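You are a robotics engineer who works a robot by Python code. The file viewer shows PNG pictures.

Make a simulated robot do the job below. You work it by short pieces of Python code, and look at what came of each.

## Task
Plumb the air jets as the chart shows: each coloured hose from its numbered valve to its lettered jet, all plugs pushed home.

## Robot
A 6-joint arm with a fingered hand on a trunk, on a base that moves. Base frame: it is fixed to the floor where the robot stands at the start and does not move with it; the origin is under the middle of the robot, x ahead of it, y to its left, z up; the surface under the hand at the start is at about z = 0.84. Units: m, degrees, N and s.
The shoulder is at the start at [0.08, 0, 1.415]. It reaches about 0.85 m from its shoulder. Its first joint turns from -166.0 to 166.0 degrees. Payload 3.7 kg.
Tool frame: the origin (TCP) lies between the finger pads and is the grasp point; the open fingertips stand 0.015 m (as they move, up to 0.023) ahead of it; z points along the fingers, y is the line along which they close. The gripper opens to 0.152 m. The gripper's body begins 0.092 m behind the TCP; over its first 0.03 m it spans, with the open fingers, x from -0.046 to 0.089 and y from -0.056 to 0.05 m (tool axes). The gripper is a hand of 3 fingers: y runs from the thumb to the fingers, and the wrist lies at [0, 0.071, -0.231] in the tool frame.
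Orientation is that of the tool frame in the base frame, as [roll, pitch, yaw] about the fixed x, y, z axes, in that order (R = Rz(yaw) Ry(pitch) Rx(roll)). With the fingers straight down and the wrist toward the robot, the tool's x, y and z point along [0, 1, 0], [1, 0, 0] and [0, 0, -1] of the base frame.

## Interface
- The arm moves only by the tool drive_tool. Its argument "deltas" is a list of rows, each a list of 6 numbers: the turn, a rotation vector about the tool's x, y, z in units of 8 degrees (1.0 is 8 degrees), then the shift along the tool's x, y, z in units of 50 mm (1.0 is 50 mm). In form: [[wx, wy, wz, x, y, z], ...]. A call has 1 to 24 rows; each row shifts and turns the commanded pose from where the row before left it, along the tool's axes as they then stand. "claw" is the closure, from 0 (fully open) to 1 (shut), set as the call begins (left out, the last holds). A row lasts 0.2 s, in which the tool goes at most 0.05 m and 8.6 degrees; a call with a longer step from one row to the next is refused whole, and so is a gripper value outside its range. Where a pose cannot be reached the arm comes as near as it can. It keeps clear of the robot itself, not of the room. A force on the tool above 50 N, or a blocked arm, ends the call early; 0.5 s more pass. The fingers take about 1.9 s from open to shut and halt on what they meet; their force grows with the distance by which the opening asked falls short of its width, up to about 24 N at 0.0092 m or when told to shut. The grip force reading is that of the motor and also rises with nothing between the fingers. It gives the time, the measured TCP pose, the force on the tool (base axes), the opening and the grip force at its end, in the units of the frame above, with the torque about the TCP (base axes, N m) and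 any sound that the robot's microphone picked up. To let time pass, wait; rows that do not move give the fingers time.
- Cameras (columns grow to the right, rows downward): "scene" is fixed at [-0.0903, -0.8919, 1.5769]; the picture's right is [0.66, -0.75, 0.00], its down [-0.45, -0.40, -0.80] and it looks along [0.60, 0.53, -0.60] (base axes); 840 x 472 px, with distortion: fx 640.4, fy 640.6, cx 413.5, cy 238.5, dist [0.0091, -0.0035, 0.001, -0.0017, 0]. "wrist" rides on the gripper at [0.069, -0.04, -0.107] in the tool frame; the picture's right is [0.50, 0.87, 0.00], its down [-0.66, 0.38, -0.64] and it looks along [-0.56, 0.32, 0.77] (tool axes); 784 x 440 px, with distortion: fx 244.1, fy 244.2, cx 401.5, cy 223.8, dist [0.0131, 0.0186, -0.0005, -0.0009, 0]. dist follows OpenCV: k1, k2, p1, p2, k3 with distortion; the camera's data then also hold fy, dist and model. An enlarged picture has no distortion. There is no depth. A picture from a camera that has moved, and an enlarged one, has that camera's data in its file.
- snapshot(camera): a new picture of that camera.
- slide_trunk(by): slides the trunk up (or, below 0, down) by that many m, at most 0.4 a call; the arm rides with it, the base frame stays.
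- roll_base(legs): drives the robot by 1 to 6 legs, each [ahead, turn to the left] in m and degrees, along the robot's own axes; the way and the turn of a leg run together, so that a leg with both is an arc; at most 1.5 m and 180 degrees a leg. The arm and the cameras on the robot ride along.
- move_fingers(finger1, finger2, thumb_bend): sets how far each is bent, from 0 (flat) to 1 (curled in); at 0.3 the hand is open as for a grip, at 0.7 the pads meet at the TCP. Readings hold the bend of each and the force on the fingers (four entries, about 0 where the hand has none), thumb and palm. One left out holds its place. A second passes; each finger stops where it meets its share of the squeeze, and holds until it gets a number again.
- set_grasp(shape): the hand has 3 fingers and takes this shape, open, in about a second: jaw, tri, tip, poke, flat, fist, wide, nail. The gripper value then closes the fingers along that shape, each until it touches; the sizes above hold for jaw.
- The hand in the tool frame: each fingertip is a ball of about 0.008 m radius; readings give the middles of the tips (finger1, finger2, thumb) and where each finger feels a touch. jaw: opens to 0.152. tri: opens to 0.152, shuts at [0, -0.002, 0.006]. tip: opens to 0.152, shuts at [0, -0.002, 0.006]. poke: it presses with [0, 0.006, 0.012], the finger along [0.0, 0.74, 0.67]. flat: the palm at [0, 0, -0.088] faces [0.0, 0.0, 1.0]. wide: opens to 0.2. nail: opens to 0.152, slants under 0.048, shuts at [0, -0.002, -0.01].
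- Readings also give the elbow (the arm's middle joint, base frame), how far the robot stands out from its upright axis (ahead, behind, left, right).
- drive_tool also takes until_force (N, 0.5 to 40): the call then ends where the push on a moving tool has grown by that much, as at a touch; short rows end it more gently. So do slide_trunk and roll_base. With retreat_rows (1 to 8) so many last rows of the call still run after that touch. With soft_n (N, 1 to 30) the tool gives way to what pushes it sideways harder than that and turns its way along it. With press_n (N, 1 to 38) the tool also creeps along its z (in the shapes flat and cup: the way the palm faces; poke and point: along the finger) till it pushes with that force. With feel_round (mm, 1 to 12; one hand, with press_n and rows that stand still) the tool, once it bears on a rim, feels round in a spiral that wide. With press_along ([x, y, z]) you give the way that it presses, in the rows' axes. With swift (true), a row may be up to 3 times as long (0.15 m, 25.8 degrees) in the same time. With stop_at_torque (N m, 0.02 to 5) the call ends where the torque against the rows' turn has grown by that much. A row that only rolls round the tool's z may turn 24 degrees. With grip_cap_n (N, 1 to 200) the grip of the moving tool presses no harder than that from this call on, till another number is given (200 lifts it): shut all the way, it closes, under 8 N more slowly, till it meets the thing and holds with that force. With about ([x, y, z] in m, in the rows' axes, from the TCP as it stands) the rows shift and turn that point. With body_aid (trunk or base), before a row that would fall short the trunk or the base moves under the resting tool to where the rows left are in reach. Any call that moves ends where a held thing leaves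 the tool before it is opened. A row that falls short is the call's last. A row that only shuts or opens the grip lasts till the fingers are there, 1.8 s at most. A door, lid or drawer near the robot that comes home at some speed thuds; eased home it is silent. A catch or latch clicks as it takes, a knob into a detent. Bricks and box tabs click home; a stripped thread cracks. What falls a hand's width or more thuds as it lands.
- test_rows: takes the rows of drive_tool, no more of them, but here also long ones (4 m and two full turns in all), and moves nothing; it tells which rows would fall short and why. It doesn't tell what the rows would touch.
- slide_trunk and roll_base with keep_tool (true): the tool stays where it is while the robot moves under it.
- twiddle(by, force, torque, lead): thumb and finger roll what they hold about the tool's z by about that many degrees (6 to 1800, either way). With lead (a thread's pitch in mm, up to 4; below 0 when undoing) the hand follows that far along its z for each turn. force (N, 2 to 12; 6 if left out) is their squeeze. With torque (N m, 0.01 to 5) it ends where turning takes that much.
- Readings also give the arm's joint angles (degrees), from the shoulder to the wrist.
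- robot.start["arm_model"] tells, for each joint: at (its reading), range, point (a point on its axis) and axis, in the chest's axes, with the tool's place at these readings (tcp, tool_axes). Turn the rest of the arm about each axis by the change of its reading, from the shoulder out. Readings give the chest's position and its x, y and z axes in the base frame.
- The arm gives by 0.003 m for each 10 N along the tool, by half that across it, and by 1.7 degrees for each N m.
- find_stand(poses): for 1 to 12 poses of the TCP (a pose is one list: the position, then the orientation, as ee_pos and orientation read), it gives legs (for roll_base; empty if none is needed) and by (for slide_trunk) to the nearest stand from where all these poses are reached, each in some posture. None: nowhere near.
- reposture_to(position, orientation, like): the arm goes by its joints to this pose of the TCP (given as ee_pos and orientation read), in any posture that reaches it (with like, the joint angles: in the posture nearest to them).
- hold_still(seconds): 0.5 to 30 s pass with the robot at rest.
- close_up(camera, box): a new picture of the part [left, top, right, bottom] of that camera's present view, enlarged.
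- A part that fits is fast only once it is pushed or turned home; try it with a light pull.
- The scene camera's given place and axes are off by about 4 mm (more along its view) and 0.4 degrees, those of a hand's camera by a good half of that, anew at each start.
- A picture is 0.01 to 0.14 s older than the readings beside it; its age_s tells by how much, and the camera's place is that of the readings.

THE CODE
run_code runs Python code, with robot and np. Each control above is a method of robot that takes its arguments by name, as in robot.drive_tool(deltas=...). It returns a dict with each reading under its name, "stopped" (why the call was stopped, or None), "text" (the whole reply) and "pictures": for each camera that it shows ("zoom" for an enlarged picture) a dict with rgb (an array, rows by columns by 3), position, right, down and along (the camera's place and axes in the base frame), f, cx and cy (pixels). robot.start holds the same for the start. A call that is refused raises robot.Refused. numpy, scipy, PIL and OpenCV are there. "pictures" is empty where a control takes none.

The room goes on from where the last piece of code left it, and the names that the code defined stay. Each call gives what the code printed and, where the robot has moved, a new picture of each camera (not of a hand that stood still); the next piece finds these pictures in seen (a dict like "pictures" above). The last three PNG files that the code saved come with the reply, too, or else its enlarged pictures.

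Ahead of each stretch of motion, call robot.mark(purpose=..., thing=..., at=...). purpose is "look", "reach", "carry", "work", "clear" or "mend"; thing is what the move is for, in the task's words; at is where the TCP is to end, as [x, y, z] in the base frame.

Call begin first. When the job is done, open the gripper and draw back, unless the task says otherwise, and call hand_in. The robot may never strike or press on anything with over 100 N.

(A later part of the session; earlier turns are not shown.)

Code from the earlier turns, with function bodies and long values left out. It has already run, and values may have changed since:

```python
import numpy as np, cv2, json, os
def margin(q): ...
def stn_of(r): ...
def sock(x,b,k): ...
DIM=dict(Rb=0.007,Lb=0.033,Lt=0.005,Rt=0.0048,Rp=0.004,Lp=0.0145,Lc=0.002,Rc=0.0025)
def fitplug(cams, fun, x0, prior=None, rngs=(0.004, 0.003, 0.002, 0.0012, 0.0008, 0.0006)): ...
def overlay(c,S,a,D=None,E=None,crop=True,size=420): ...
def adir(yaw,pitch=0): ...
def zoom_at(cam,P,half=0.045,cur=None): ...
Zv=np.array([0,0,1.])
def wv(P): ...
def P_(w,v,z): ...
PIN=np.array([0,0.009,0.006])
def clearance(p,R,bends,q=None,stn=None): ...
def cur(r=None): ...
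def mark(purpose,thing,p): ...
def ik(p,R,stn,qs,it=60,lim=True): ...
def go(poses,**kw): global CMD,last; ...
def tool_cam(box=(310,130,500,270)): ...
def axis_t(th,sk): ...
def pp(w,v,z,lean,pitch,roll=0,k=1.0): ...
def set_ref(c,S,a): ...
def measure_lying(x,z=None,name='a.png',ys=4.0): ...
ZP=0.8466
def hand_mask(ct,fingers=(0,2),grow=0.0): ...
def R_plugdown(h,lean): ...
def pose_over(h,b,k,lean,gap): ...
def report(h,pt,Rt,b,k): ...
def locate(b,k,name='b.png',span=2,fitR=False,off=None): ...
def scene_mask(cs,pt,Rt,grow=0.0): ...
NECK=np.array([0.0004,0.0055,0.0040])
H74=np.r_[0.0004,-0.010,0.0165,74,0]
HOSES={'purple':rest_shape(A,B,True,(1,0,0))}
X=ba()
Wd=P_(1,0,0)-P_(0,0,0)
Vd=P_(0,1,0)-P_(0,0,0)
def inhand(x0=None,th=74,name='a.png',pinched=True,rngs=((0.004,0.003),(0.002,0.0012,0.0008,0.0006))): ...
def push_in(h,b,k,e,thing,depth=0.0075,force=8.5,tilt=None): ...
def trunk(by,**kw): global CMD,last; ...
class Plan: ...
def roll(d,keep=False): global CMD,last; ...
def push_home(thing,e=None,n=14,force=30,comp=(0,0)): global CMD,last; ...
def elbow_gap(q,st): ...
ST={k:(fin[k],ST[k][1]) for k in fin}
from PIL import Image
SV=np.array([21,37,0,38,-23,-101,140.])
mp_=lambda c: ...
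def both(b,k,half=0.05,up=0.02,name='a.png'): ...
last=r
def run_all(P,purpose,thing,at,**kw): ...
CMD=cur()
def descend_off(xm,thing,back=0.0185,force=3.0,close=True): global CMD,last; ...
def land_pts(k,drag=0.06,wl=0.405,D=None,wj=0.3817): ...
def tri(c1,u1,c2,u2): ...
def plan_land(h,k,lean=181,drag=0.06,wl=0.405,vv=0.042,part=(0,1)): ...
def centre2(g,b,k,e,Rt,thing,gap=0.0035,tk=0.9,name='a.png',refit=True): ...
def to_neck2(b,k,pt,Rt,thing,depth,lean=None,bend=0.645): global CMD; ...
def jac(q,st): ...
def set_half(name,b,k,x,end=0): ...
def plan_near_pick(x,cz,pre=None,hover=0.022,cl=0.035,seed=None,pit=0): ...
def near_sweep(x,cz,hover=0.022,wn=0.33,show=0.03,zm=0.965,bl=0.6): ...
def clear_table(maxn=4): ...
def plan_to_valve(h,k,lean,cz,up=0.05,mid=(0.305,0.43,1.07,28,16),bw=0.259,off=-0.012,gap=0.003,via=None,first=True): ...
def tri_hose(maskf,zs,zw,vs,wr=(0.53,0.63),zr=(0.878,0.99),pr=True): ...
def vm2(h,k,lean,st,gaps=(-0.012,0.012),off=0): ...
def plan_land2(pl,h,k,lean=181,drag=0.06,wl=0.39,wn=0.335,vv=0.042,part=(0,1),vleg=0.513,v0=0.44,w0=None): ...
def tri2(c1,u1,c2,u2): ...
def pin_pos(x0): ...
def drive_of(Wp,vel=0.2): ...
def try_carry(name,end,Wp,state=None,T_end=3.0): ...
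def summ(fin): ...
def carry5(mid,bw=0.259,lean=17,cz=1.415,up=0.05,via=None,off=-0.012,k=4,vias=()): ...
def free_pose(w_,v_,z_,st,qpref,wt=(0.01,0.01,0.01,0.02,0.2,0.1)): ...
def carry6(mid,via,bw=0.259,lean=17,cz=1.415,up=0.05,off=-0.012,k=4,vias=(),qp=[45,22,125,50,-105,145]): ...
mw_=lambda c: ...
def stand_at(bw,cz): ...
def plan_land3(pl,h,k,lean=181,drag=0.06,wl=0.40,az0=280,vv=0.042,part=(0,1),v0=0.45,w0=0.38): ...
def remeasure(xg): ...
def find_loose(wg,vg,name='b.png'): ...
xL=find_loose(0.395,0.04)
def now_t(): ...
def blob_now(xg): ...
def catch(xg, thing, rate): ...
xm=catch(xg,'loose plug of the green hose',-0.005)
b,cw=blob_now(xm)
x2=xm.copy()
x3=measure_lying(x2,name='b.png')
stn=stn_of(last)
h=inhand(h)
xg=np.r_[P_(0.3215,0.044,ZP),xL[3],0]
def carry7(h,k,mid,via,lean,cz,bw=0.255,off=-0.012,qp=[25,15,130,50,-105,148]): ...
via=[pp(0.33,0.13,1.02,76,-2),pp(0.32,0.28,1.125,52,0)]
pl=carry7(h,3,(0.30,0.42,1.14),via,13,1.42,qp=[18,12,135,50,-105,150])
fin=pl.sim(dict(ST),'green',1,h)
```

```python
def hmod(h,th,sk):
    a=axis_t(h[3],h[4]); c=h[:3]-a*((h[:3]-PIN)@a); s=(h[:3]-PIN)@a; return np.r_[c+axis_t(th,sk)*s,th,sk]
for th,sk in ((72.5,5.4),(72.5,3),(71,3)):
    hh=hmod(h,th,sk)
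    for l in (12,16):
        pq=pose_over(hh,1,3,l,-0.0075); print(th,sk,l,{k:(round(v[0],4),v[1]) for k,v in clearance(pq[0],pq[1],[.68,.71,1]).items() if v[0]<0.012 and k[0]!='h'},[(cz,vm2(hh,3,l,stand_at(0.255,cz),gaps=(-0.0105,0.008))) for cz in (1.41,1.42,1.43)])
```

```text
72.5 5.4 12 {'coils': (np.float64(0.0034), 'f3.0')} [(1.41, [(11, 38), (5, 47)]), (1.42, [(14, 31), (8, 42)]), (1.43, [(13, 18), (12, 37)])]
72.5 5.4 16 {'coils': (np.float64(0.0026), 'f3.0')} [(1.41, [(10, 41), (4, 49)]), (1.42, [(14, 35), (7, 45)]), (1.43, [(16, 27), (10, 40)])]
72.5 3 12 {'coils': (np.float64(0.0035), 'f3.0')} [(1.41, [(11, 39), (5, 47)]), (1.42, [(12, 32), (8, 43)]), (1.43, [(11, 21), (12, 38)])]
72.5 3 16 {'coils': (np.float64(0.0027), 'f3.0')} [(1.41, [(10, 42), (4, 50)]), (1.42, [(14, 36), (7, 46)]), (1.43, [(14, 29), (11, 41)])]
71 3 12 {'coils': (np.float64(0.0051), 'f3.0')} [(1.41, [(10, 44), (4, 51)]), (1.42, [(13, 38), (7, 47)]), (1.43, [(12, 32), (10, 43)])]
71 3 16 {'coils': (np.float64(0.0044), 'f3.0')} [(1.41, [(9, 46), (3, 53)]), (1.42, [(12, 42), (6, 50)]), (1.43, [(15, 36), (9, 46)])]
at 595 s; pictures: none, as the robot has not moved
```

```python
hh=hmod(h,72,3.5)
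via=[pp(0.335,0.13,1.02,76,-2),pp(0.328,0.28,1.12,52,0)]
pl=carry7(hh,3,(0.315,0.425,1.135),via,14,1.425,qp=[18,12,135,50,-105,150]); print(pl.ok)
if pl.ok:
    run_all(pl.steps[0][1],'carry','green hose plug to valve 4',sock(X,1,3)+[0,0,0.03])
    w0_=wv(np.array([*stn_of(last)[:2],0]))[0]; roll((0.259-w0_)*0.982); stn=stn_of(last)
    print(last['bend'],last['finger forces']); h=inhand(h)
```

```text
rows 12 ikerr 0.0000 margin 8 (10, [17, 11, 139, 48, -104, 151]) max dq 9 end [21, 11, 139, 50, -105, 150] {}
ride {} 
rows 14 ikerr 0.0000 margin 5 (8, [10, 23, 82, 10, -110, 152]) max dq 7 end [6, 28, 50, -9, -109, 156] {'h_purple': (0.0213, 'f2.tip', 13), 'h_white': (0.0126, 'f1.1', 13)}
ride {'valves': (0.024, 'f3.0'), 'coils': (0.016, 'f3.0'), 'plug5': (0.015, 'f1.tip'), 'h_purple': (0.0, 'f1.tip'), 'h_white': (0.009, 'f1.1')} 
True
  err mm [ 2.7 -0.7  0.6] deg [ 0.32 -0.27  0.01]
stopped: None | time_s 597.7 | ee_pos [0.3641, -0.3859, 1.144] | force [-0.7, -0.7, -0.5] | wrist_torque [-0.01, 0.0, 0.01] | bend [0.68, 0.71, 1.0] | finger forces [10.3, 10.6, 0.0, 0.0, 0.0, 0.0] | joint angles [21.5, 10.7, 0.0, 138.6, 50.4, -104.4, 149.6] | chest position [-0.0691, -0.4149, 1.4614]
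   extra: {'touch': [[0.0085, 0.0071, 0.0075], [-0.0026, 0.007, 0.0089], None], "joints allow a turn about the tool's z of": [30.0, -20.0]}
stopped: None | time_s 600.6 | ee_pos [0.7198, -0.3513, 1.1426] | force [-0.3, -0.6, -0.2] | finger forces [10.3, 10.7, 0.1, 0.0, 0.1, 0.0] | robot x, y, heading [0.2883, -0.3862, 5.5] | chest position [0.2855, -0.3808, 1.4613]
   extra: {'touch': [[0.0093, 0.0067, 0.0066], [-0.0037, 0.0068, 0.0084], None]}
  base w,v [0.2449 0.4081] heading 5.4
[0.68, 0.71, 1.0] [10.3, 10.7, 0.1, 0.0, 0.1, 0.0]
in hand: shoulder [ 0.004  -0.0107  0.0157] theta 73.0 skew 3.8 pinch back 0.0219 x 0.0026 out 0.0036 [94] med 0.035 tipmid 0.0023
at 601 s; pictures: scene, wrist, a.png
```

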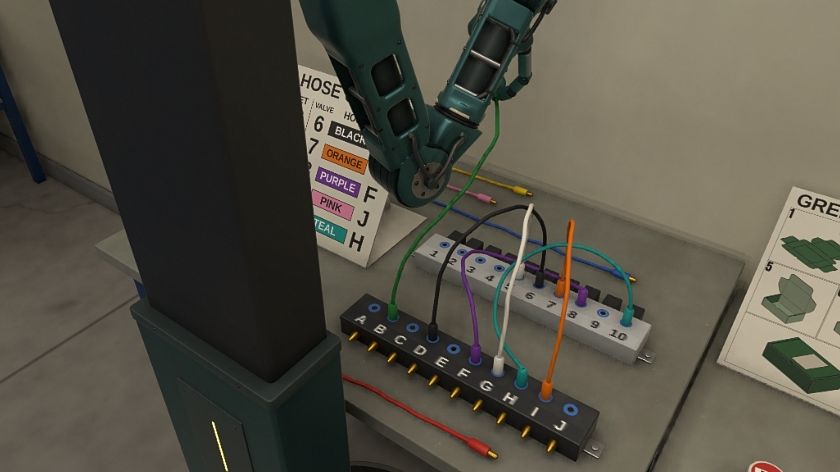

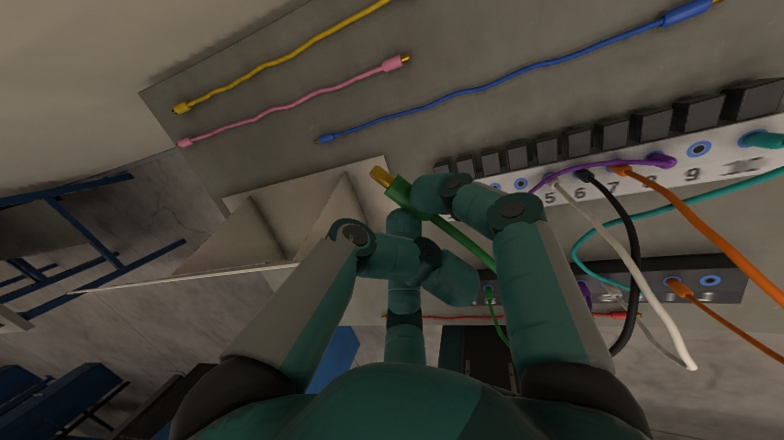

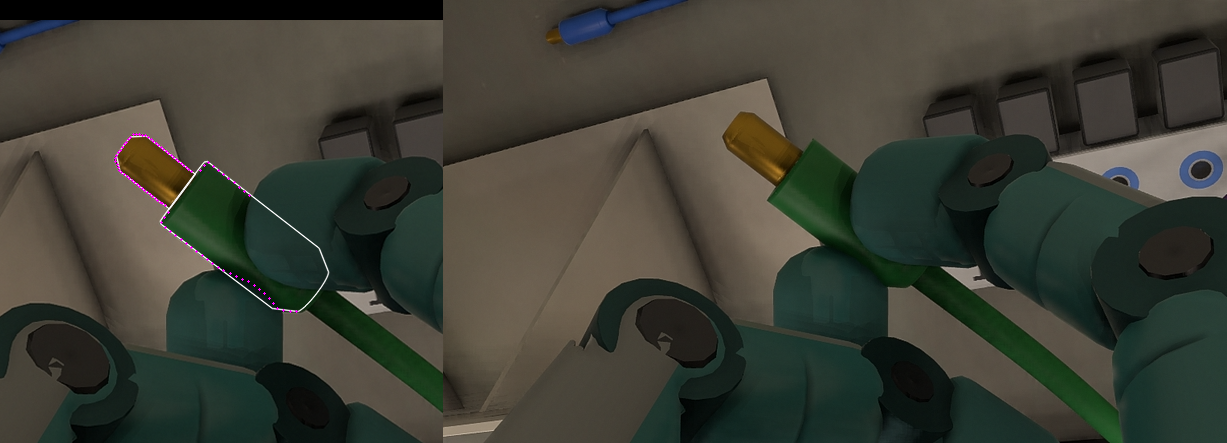

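```python
hh=hmod(h,72,3.5)
for l in (12,15,18):
    print(l,[(cz,vm2(hh,3,l,(stn[0],stn[1],stn[2],cz),gaps=(-0.0105,0.008)),vm2(hh,3,l,(stn[0],stn[1],stn[2],cz),gaps=(0.008,),off=0.005)) for cz in (1.40,1.41,1.42)])
# neck push poses
for cz in (1.40,1.41,1.42):
    Rn=R_plugdown(np.array([0,0,0,74,0.]),15); o=[]
    for zt in (0.042,0.028,0.016):
        q,e_=ik(sock(X,1,3)+[0,0,zt]-Rn@NECK,Rn,(stn[0],stn[1],stn[2],cz),SV,lim=False); o.append((round(margin(q)),round(q[3]),round(float(e_),3)))
    print(cz,o)
```

```text
12 [(1.4, [(10, 39), (4, 47)], [(5, 45)]), (1.41, [(13, 33), (7, 43)], [(9, 40)]), (1.42, [(12, 23), (11, 38)], [(13, 34)])]
15 [(1.4, [(9, 41), (3, 49)], [(4, 47)]), (1.41, [(13, 36), (6, 45)], [(8, 42)]), (1.42, [(14, 28), (10, 41)], [(11, 37)])]
18 [(1.4, [(8, 44), (3, 51)], [(4, 49)]), (1.41, [(12, 39), (6, 47)], [(7, 45)]), (1.42, [(16, 32), (9, 43)], [(10, 40)])]
1.4 [(3, 49, 0.0), (8, 43, 0.0), (12, 36, 0.0)]
1.41 [(6, 44, 0.0), (11, 37, 0.0), (12, 28, 0.0)]
1.42 [(10, 39, 0.0), (12, 30, 0.0), (9, 14, 0.042)]
at 601 s; pictures: none, as the robot has not moved
```

```python
cz4=1.413; up=stn[3]-cz4
pl=plan_to_valve(hh,3,15,cz4,up=up,off=0.005,gap=0.008,first=False); pl.show(h,2)
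if pl.ok:
    run_all(pl.steps[0][1],'carry','green hose plug to valve 4',sock(X,1,3)+[0,0,0.03])
    zs,zw=both(1,3,half=0.06,up=0.03)
    o=tri_hose(mp_,zs,zw,(0.50,0.507,0.513,0.52,0.527,0.54))
```

```text
rows 14 ikerr 0.0000 margin 5 (7, [8, 22, 90, 11, -110, 150]) max dq 9 end [6, 35, 41, -9, -106, 156] {}
ride {'coils': (0.02, 'f3.0'), 'plug5': (0.022, 'f1.tip'), 'h_purple': (0.014, 'f1.tip'), 'h_white': (0.021, 'f1.1')} 
elbow 0.234 True
0.0 [0.694 0.417 1.131] [ 0.8  -0.61  0.02] 214 [  22   11  138   50 -104  150]
0.4 [0.694 0.429 1.096] [ 0.81 -0.57 -0.14] 224 [  18   13  131   42 -107  149]
0.8 [0.692 0.444 1.049] [ 0.78 -0.5  -0.37] 350 [  14   15  119   31 -109  149]
1.2 [0.684 0.459 1.008] [ 0.7  -0.41 -0.58] 11 [  11   19  105   20 -110  149]
1.6 [0.667 0.475 0.977] [ 0.57 -0.31 -0.76] 15 [   8   22   90   11 -110  150]
2.0 [0.643 0.489 0.958] [ 0.38 -0.2  -0.9 ] 15 [   7   27   73    3 -110  151]
2.4 [0.613 0.503 0.949] [ 0.17 -0.08 -0.98] 15 [   6   31   56   -5 -109  154]
2.8 [0.587 0.513 0.947] [ 0.02 -0.   -1.  ] 15 [   6   35   41   -9 -106  156]
3.5 [0.587 0.513 0.943] [ 0.02 -0.   -1.  ] 15 [   6   35   41   -9 -106  156]
3.8 [0.587 0.513 0.923] [ 0.02 -0.   -1.  ] 15 [   6   35   41   -9 -106  156]
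4.2 [0.587 0.513 0.902] [ 0.02 -0.   -1.  ] 15 [   6   35   41   -9 -106  156]
4.8 [0.587 0.513 0.898] [ 0.02 -0.   -1.  ] 15 [   6   35   41   -9 -106  156]
  err mm [-2.9  0.3  0.9] deg [-0.09 -0.04  0.07]
stopped: None | time_s 604.3 | ee_pos [0.6429, -0.4428, 0.9629] | force [0.0, -0.4, 0.1] | wrist_torque [0.01, -0.02, -0.01] | bend [0.68, 0.71, 1.0] | finger forces [10.6, 10.8, 0.0, 0.1, 0.0, 0.0] | joint angles [5.7, 33.5, 0.0, 43.0, -9.3, -107.3, 156.4] | chest position [0.2854, -0.3809, 1.4613]
   extra: {'touch': [[0.0088, 0.0068, 0.0066], [-0.0028, 0.0069, 0.0085], None], "joints allow a turn about the tool's z of": [20.0, -30.0]}
0.5 [0.5575 0.5    0.92  ] 19.8
0.507 [0.5665 0.507  0.914 ] 21.1
0.513 [0.572  0.513  0.9105] 22.0
0.52 [0.577 0.52  0.907] 23.2
0.527 [0.581  0.527  0.9045] 23.5
0.54 [0.59  0.54  0.901] 7.4
at 604 s; pictures: scene, wrist, a.png
```

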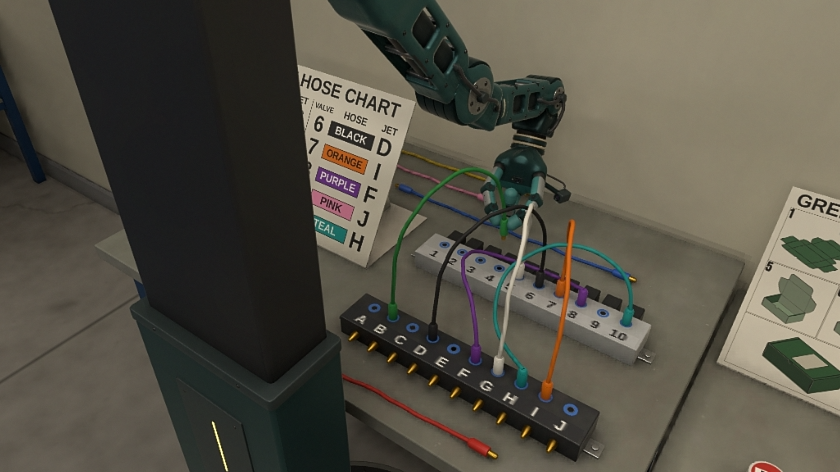

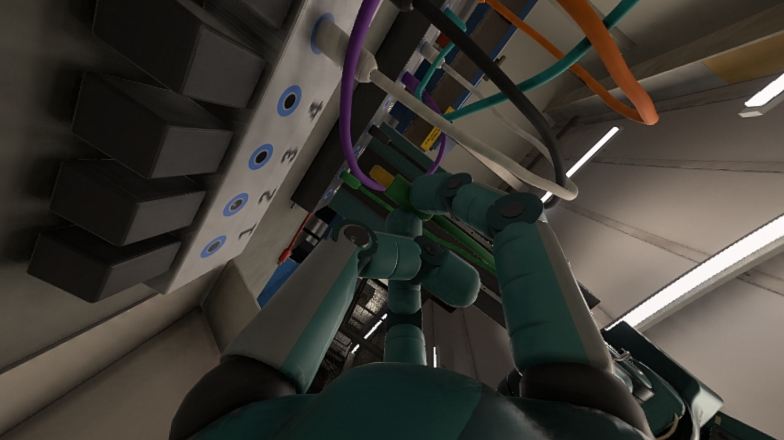

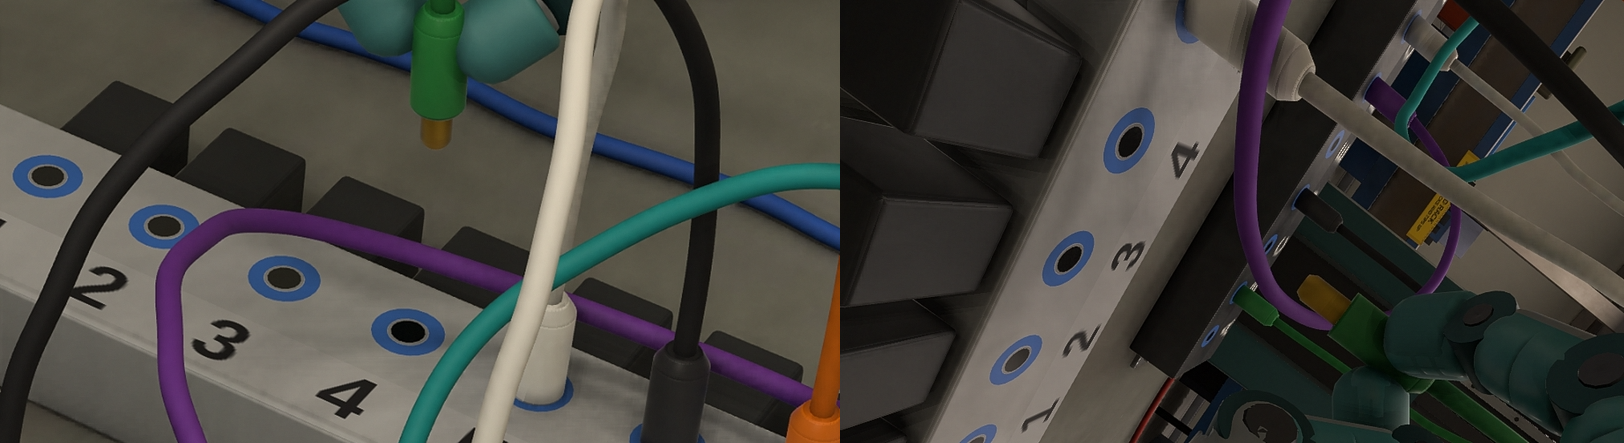

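```python
def inhand2(h,pt,Rt,name='a.png',gold=0.12):
    ct,_=tool_cam(); ct['mask']=hand_mask(ct); set_ref(ct,h[:3],axis_t(h[3],h[4])); cs=zoom_at('scene',pt+Rt@h[:3],0.03); cs['mask']=scene_mask(cs,pt,Rt,-0.001); cs['gold']=gold
    st_=dict(cs); st_['position']=Rt.T@(cs['position']-pt)
    for k in ('right','down','along'): st_[k]=Rt.T@cs[k]
    set_ref(st_,h[:3],axis_t(h[3],h[4])); f=lambda x:(x[:3],axis_t(x[3],x[4]),DIM)
    xm_=0.5*(last['fingertips'][0][0]+last['fingertips'][1][0]); xc=0.0006 if abs(xm_)<0.0012 else xm_+0.0003
    def pr(x):
        a=axis_t(x[3],x[4]); c=x[:3]-a*((x[:3]-PIN)@a); return np.array([(c[0]-xc)/0.0005])
    x,info=fitplug([ct,st_],f,h,prior=pr,rngs=(0.002,0.0015,0.001,0.0008,0.0006))
    Image.fromarray(np.hstack([overlay(c,*f(x),E=e,size=443) for c,e in zip((ct,st_),info['E'])]+[overlay(st_,*f(h),size=443)])).save(name)
    a=axis_t(x[3],x[4]); s=(x[:3]-PIN)@a; o=x[:3]-a*s-PIN; print('two views: shoulder',x[:3],'theta %.1f skew %.1f'%tuple(x[3:]),'x %.4f'%o[0],info['n'],'med %.3f'%info['med']); return x
pt,Rt=locate(1,3); g=inhand2(h,pt,Rt); e=report(g,pt,Rt,1,3)
```

```text
locate: n [40, 40, 40] med px 0.07 tool - reading mm (w,v,z) [-1.8 -1.1  0.1] deg [-0.07 -0.01 -0.11] dR -0.00009
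two views: shoulder [ 0.0059 -0.0117  0.0127] theta 75.6 skew 5.0 x 0.0040 [93, 65] med 0.160
pin tip - socket (w,v,z) mm [ 5.3 -0.7 57.2] tilt (w,v) deg [3.9 0.6]
at 604 s; pictures: b.png, a.png
```

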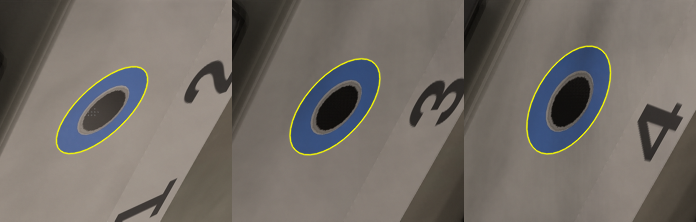

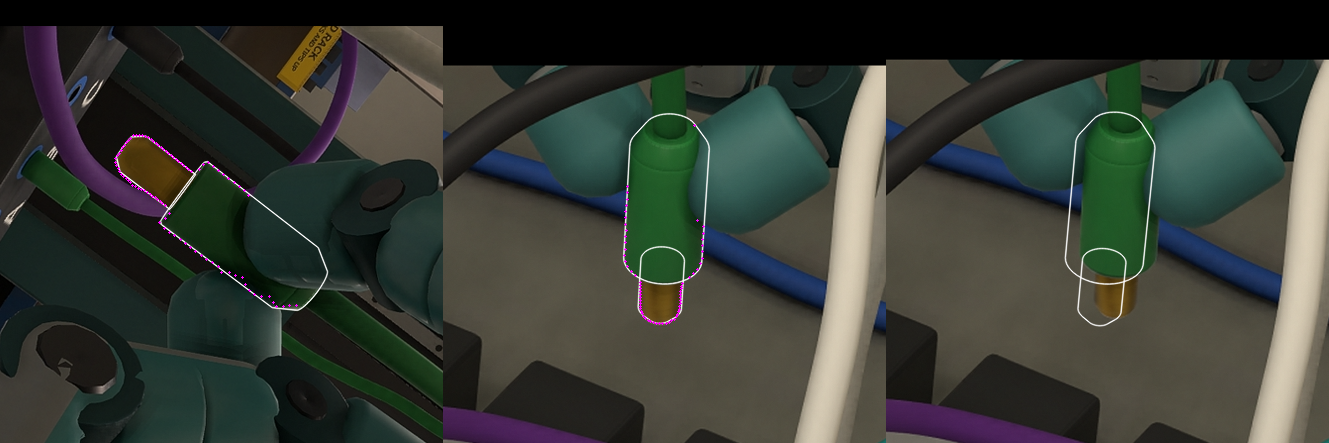

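```python
mark('carry','green hose plug to valve 4',sock(X,1,3)+[0,0,0.03])
p,R=CMD; go([(p+Wd*0.002-Vd*0.0015-Zv*0.001,R)])
trunk(cz4-stn_of(last)[3]); stn=stn_of(last)
pt,Rt=locate(1,3); g=inhand2(g,pt,Rt); e=report(g,pt,Rt,1,3)
zs,zw=both(1,3,name='c.png')
```

```text
err mm [-1.4 -0.7 -0.2] deg [-0.19 -0.08  0.17]
stopped: None | time_s 604.8 | ee_pos [0.6462, -0.4422, 0.9608] | force [0.2, -0.1, 0.2] | wrist_torque [0.01, 0.04, -0.02] | bend [0.68, 0.71, 1.0] | finger forces [10.6, 10.8, 0.0, 0.0, 0.1, 0.1] | joint angles [5.4, 34.2, 0.0, 41.3, -9.2, -106.3, 156.8] | chest position [0.2856, -0.3808, 1.4613]
   extra: {'touch': [[0.0091, 0.0075, 0.0064], [-0.003, 0.0076, 0.0087], None], "joints allow a turn about the tool's z of": [20.0, -20.0]}
stopped: None | time_s 606.0 | ee_pos [0.6448, -0.442, 0.9126] | force [0.2, -0.3, -0.2] | joint angles [5.5, 34.4, 0.0, 40.7, -9.1, -105.8, 156.8] | chest position [0.2856, -0.3821, 1.4136]
   extra: {'touch': [[0.0093, 0.007, 0.0066], [-0.0035, 0.0069, 0.0091], None]}
locate: n [14, 40, 40] med px 0.06 tool - reading mm (w,v,z) [-1.7 -1.8  0.9] deg [-0.1  -0.06 -0.05] dR -0.00007
two views: shoulder [ 0.0058 -0.012   0.0128] theta 76.6 skew 5.4 x 0.0037 [94, 51] med 0.140
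pin tip - socket (w,v,z) mm [ 7.6 -2.   7.4] tilt (w,v) deg [5.1 0.7]
at 606 s; pictures: scene, wrist, b.png, a.png, c.png
```

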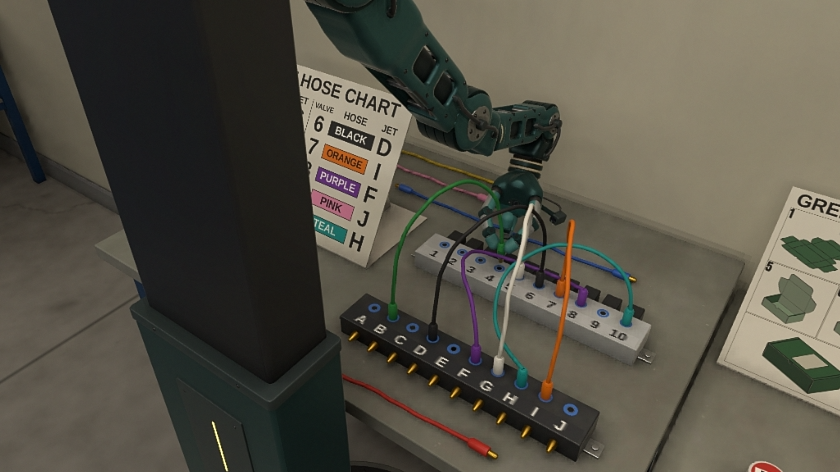

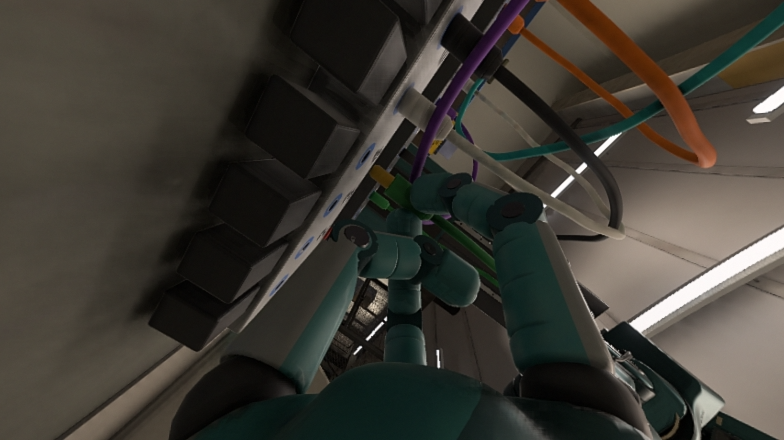

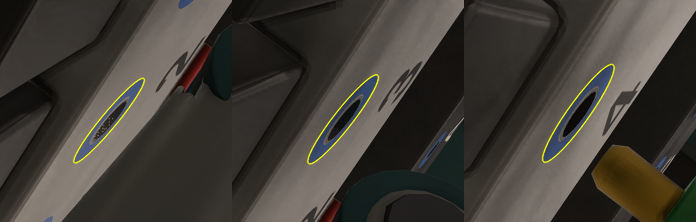

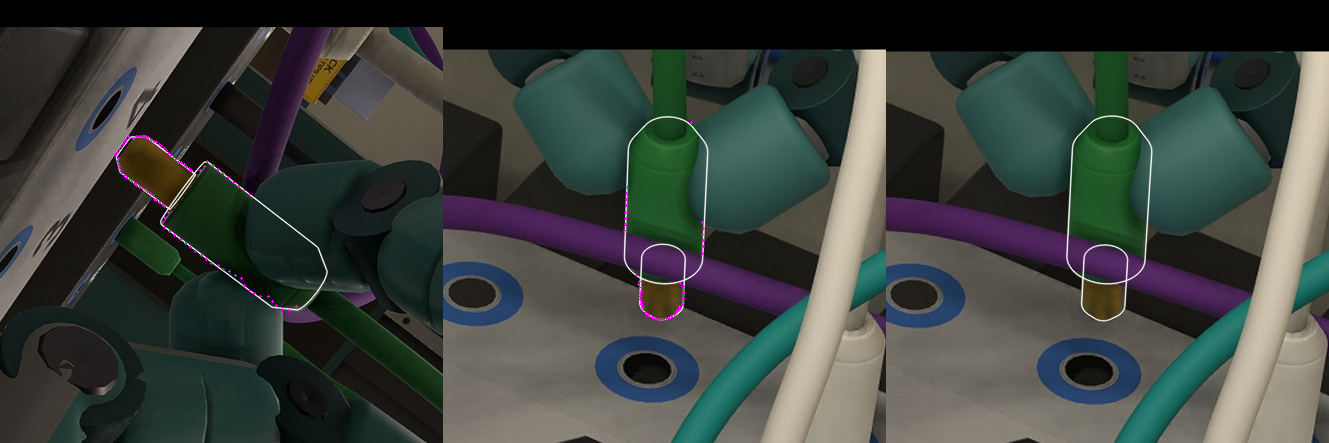

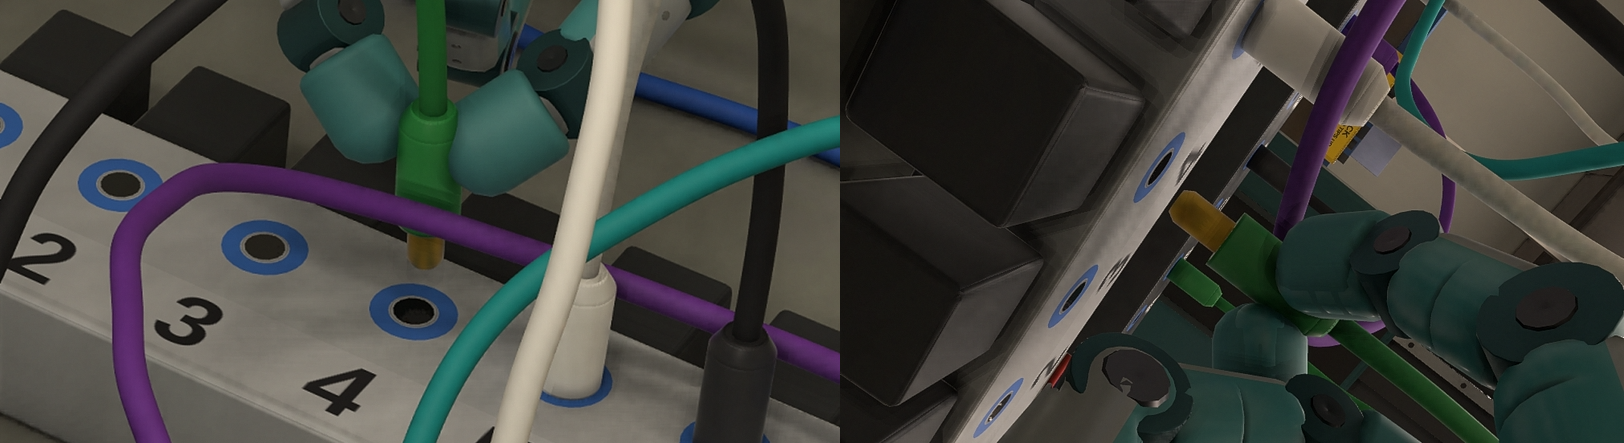

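```python
e,pt,Rt,g=centre2(g,1,3,e,Rt,'green hose plug into valve 4',tk=0,refit=False,gap=0.003)
g=inhand2(g,pt,Rt); e=report(g,pt,Rt,1,3)
g1=inhand(h,name='c.png'); report(g1,pt,Rt,1,3)
```

```text
err mm [2.6 0.9 0.3] deg [-0.09 -0.04  0.  ]
stopped: None | time_s 606.9 | ee_pos [0.6401, -0.4439, 0.9085] | force [0.1, -0.5, -0.1] | wrist_torque [0.04, -0.06, 0.01] | bend [0.68, 0.71, 1.0] | finger forces [10.6, 10.9, 0.0, 0.0, 0.0, 0.0] | joint angles [5.9, 32.8, 0.0, 42.6, -9.4, -106.0, 156.4] | chest position [0.2861, -0.3821, 1.4136]
   extra: {'touch': [[0.0088, 0.0073, 0.0071], [-0.0031, 0.0075, 0.0092], None], "joints allow a turn about the tool's z of": [20.0, -30.0]}
locate: n [0, 27, 40] med px 0.08 tool - reading mm (w,v,z) [-3.6 -1.  -0. ] deg [-0.05 -0.04  0.15] dR -0.00007
pin tip - socket (w,v,z) mm [0.8 0.2 2.4] tilt (w,v) deg [5.1 0.8]
two views: shoulder [ 0.0057 -0.0114  0.0129] theta 75.9 skew 4.8 x 0.0039 [93, 53] med 0.168
pin tip - socket (w,v,z) mm [0.3 0.1 2.9] tilt (w,v) deg [4.3 0.4]
in hand: shoulder [ 0.0065 -0.0115  0.0113] theta 86.3 skew 10.3 pinch back 0.0217 x 0.0026 out 0.0039 [90] med 0.106 tipmid 0.0023
pin tip - socket (w,v,z) mm [4.6 1.  3.7] tilt (w,v) deg [15.5  3. ]
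at 607 s; pictures: scene, wrist, b.png, a.png, c.png
```

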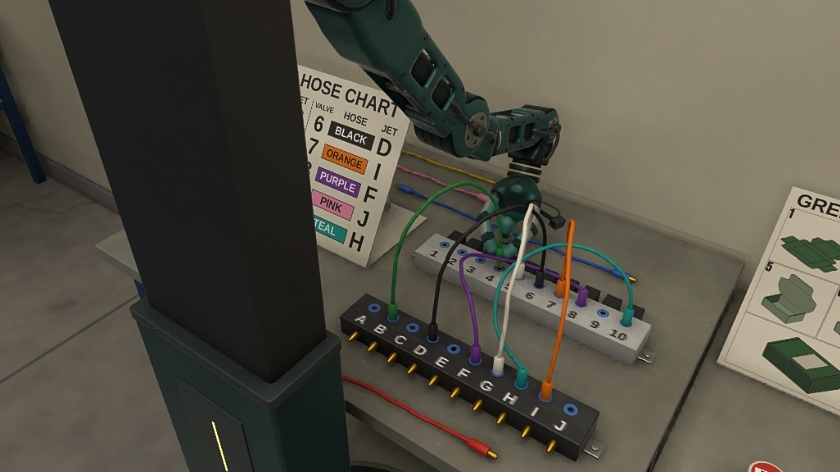

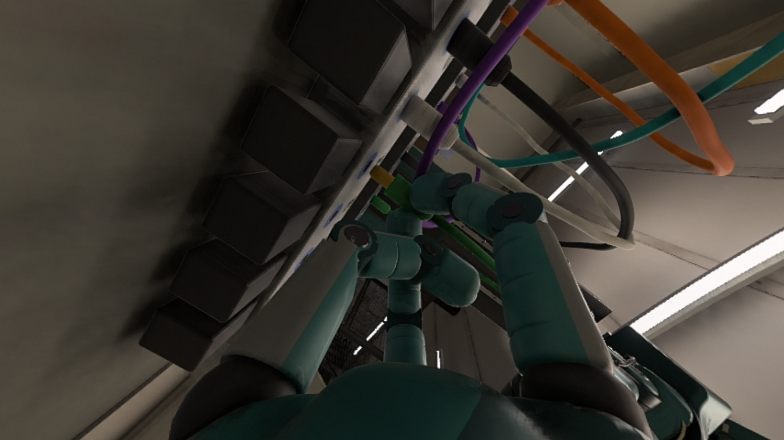

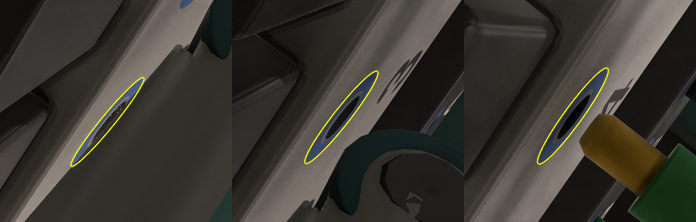

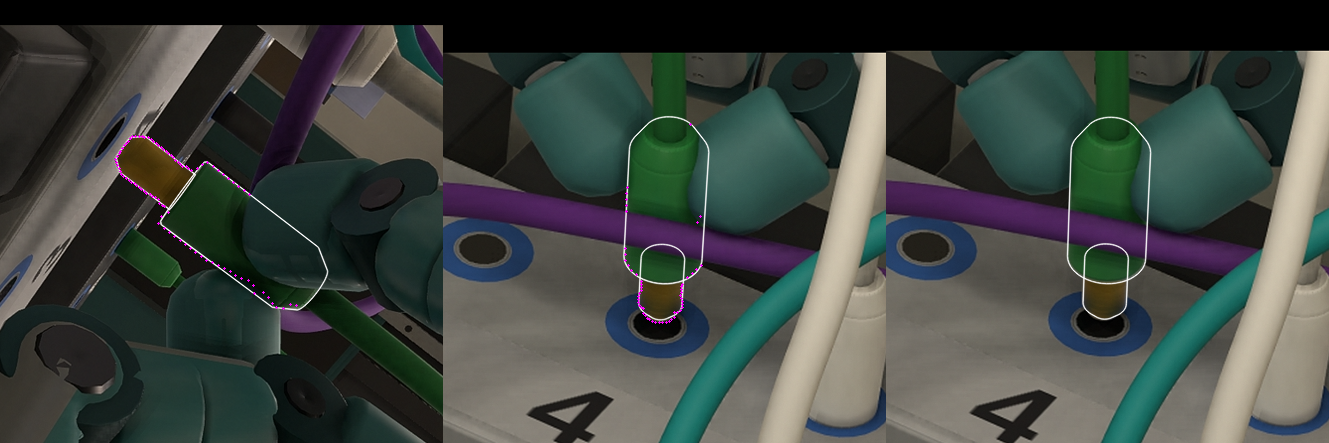

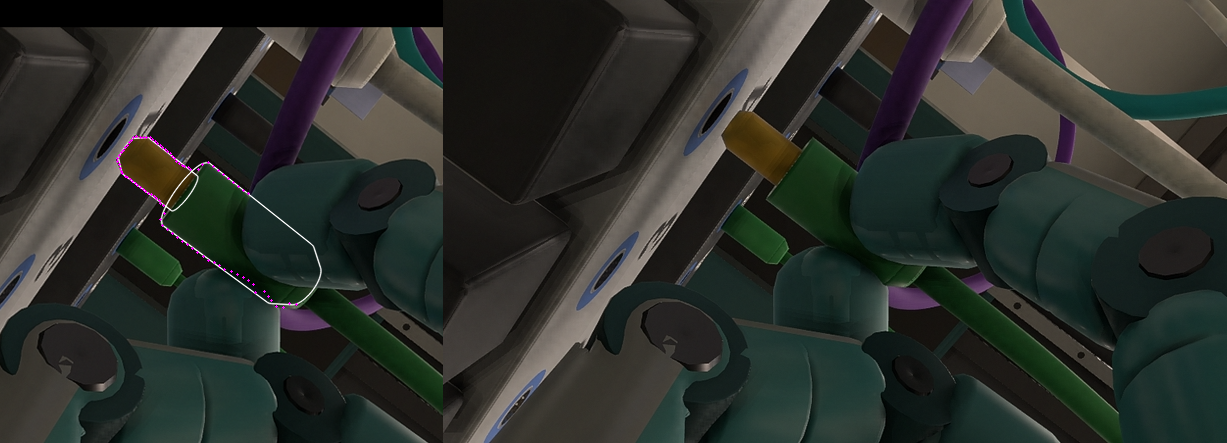

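```python
OFF=(pt-cur()[0],Rt@cur()[1].T)
r=push_in(g,1,3,e,'green hose plug into valve 4',depth=0.009,force=7)
pt,Rt=cur()[0]+OFF[0],OFF[1]@cur()[1]
report(g,pt,Rt,1,3)
zs,zw=both(1,3,name='c.png',half=0.035,up=0.012)
```

```text
err mm [1.2 1.4 1.5] deg [-0.13  0.05 -0.09]
stopped: None | time_s 609.0 | ee_pos [0.6383, -0.4433, 0.8978] | force [1.6, 0.5, 4.9] | wrist_torque [-0.05, 0.0, 0.01] | bend [0.68, 0.71, 1.0] | finger forces [11.2, 10.3, 0.0, 0.0, 0.0, 0.1] | joint angles [5.8, 34.7, 0.0, 36.4, -9.2, -102.0, 157.2] | chest position [0.2857, -0.3819, 1.4137]
   extra: {'touch': [[0.0083, 0.0073, 0.0067], [-0.0026, 0.0073, 0.0087], None], "joints allow a turn about the tool's z of": [20.0, -20.0]}
  went down mm 10.7 => depth about 7.8
pin tip - socket (w,v,z) mm [-1.4 -0.6 -7.8] tilt (w,v) deg [4.2 0.4]
at 609 s; pictures: scene, wrist, c.png
```

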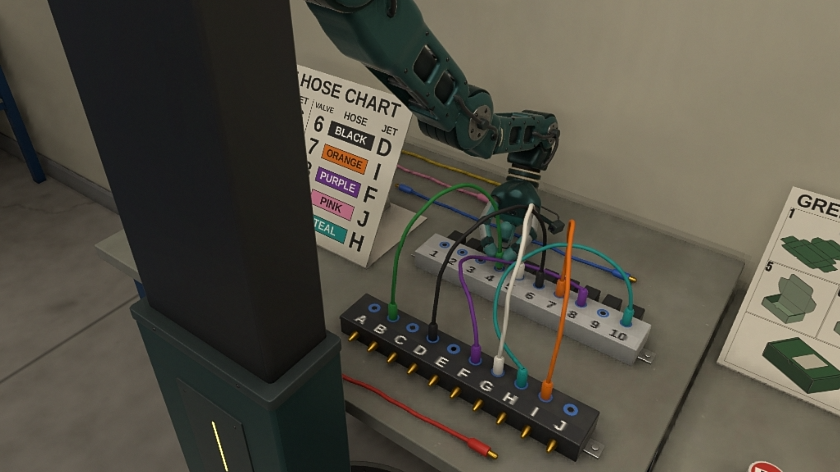

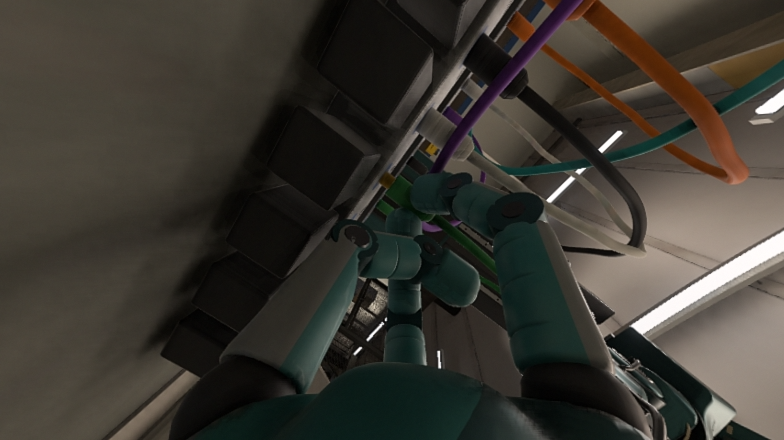

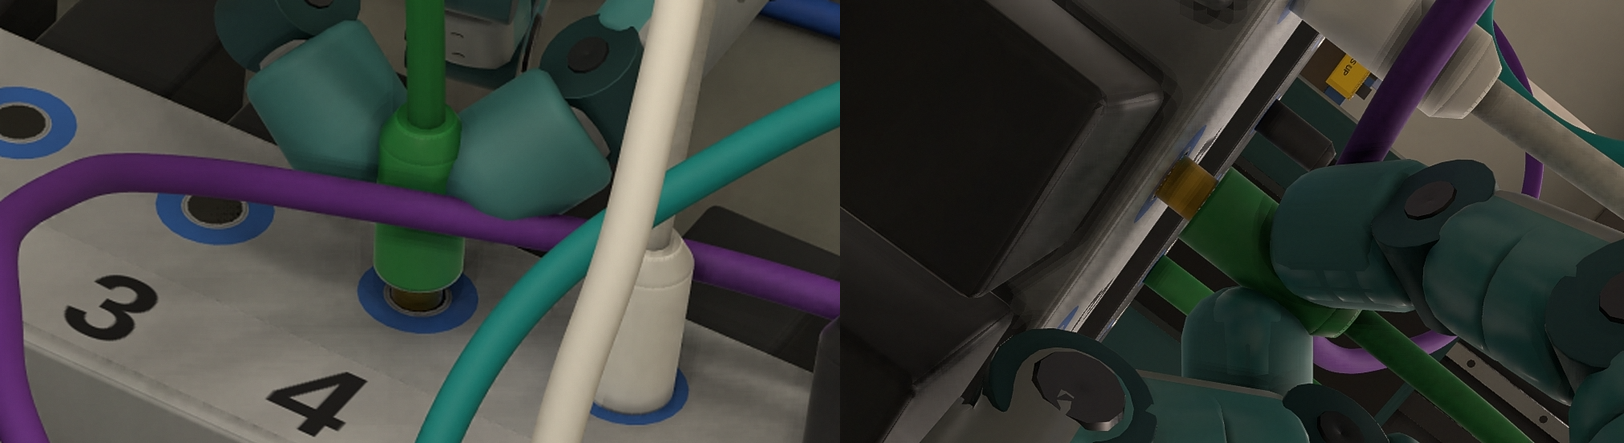

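```python
e=to_neck2(1,3,pt,Rt,'green hose plug in valve 4',0.0063,lean=15)
zs,zw=both(1,3,half=0.035,up=0.025)
```

```text
err mm [ 1.2  1.  -0.1] deg [ 0.   0.  -0.1]
stopped: None | time_s 609.5 | ee_pos [0.6383, -0.4437, 0.8983] | force [1.4, 1.0, -1.4] | wrist_torque [0.01, -0.03, -0.02] | bend [0.68, 0.71, 1.0] | finger forces [12.4, 11.6, 0.1, 0.0, 0.1, 0.0] | joint angles [5.9, 34.1, 0.0, 38.0, -9.2, -102.7, 156.9] | chest position [0.2875, -0.3826, 1.4137]
   extra: {'touch': [[0.0084, 0.007, 0.0079], [-0.0024, 0.007, 0.0098], None], "joints allow a turn about the tool's z of": [20.0, -20.0]}
stopped: None | time_s 610.8 | ee_pos [0.6376, -0.4453, 0.8973] | force [0.8, 0.6, 1.5] | bend [0.64, 0.64, 1.0] | finger forces [0.4, 0.0, 0.0, 0.1, 0.0, 0.0]
   extra: {'mean force': [0.69, 0.33, -0.56], 'touch': [[0.0092, 0.0086, 0.0066], None, None]}
  shift (w,v,z) mm [ 1.4  3.8 18.7] turn 4.1
  err mm [0.2 1.2 0.3] deg [0.13 0.03 0.06]
stopped: None | time_s 611.9 | ee_pos [0.6396, -0.4481, 0.9161] | force [-0.8, 0.9, 0.3] | wrist_torque [0.0, 0.0, 0.0] | bend [0.64, 0.64, 1.0] | finger forces [0.1, 0.1, 0.1, 0.0, 0.0, 0.0] | joint angles [5.6, 33.9, 0.0, 41.0, -11.9, -106.8, 158.8] | chest position [0.2852, -0.3825, 1.4126]
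   extra: {"joints allow a turn about the tool's z of": [10.0, -30.0]}
locate: n [23, 40, 32] med px 0.07 tool - reading mm (w,v,z) [-2.3 -2.4  1.7] deg [ 0.    0.02 -0.04] dR -0.00008
NECK - socket mm [ 1.7 -2.6 44.5]
at 612 s; pictures: scene, wrist, b.png, a.png
```

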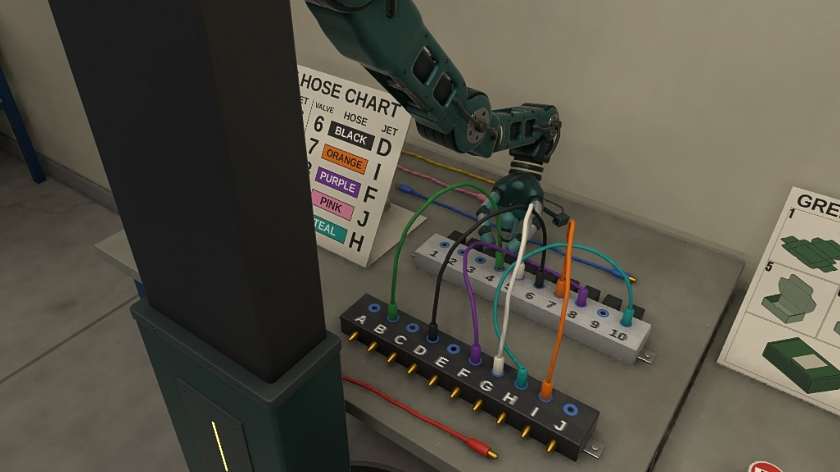

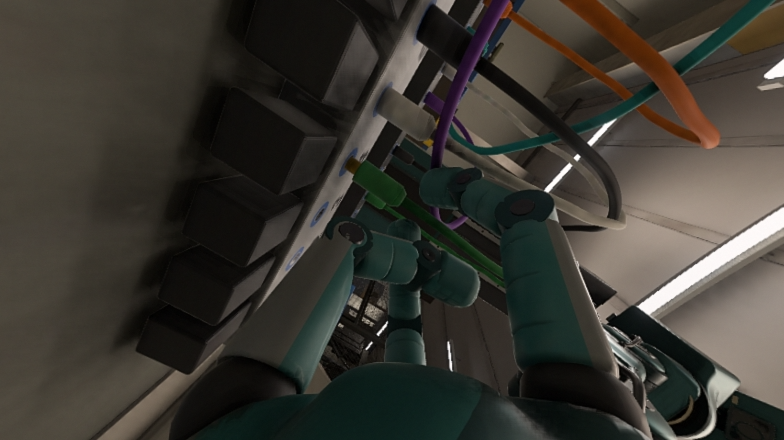

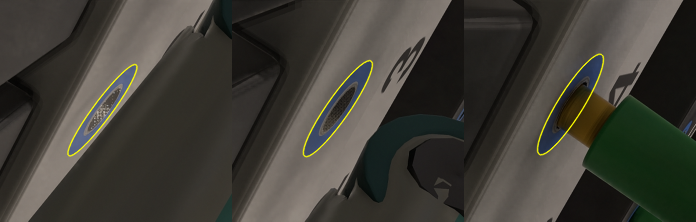

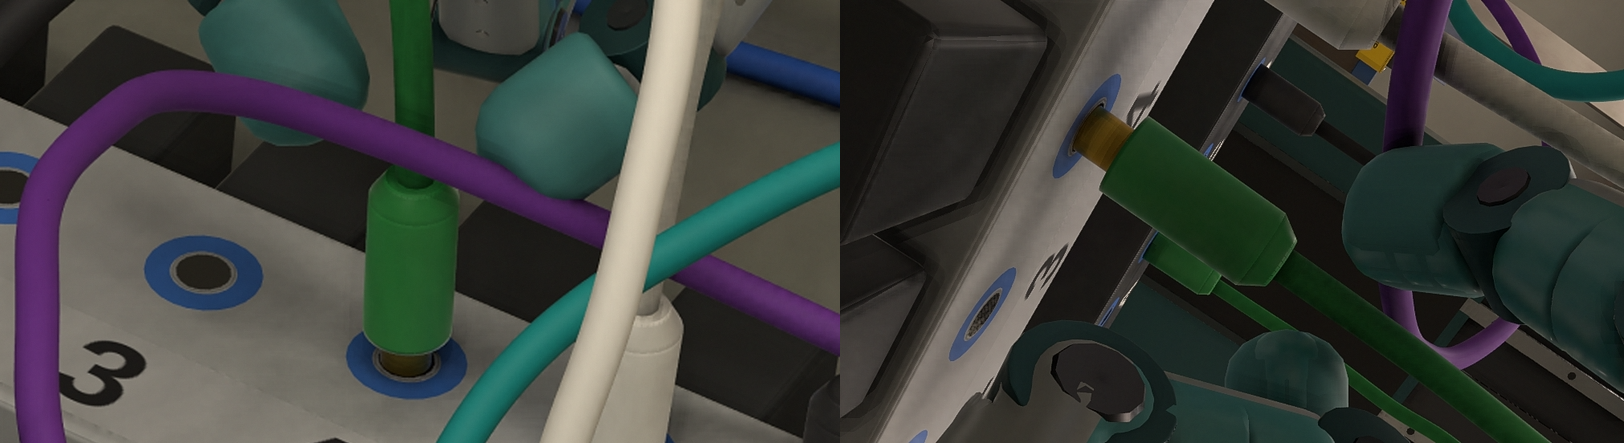

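```python
o=tri_hose(mp_,zs,zw,(0.50,0.513,0.527,0.535,0.545))
print([np.round(wv(cur()[0]+cur()[1]@np.array(t)),4) for t in last['fingertips'][:2]])
```

```text
0.5 [0.53   0.5    0.9565] 3.4
0.513 [0.5615 0.513  0.9345] 31.1
0.527 [0.531  0.527  0.9605] -28.9
0.535 [0.583  0.535  0.9155] 10.3
0.545 [0.581  0.545  0.9135] 8.3
[array([0.586 , 0.5309, 0.9237]), array([0.5776, 0.4968, 0.9237])]
at 612 s; pictures: none, as the robot has not moved
```

```python
r=push_home('green hose plug in valve 4',e,n=15,force=28)
zs,zw=both(1,3,half=0.04)
```

```text
stopped: None | time_s 613.4 | ee_pos [0.6394, -0.4483, 0.916] | force [-0.3, -0.6, 0.6] | bend [0.71, 0.71, 1.0] | finger forces [0.1, 0.1, 0.0, 0.0, 0.1, 0.0]
   extra: {'mean force': [-0.21, -0.27, 0.19]}
  err mm [ 1.5  1.6 19.3] deg [ 0.09  0.44 -0.04]
stopped: stopped in row 13: the force on the tool changed by as much as was asked; the commanded pose now lies on the row's line, as far along as the tool got | time_s 616.4 | ee_pos [0.6395, -0.4504, 0.9061] | force [0.2, 1.4, 6.2] | wrist_torque [0.01, 0.02, 0.0] | bend [0.71, 0.7, 1.0] | finger forces [6.8, 7.8, 0.0, 0.1, 0.1, 0.1] | joint angles [6.0, 37.1, 0.0, 31.4, -11.9, -100.9, 159.7] | chest position [0.2844, -0.3805, 1.4132]
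   extra: {'touch': [[0.0032, 0.0012, 0.0057], [-0.0053, 0.0032, 0.0049], None], "joints allow a turn about the tool's z of": [10.0, -20.0], 'heard': 'snap', 'stopped in row 13': "the force on the tool changed by as much as was asked; the commanded pose now lies on the row's line, as far along as the tool got"}
SOUND: ['heard: snap']
at 616 s; pictures: scene, wrist, a.png
```

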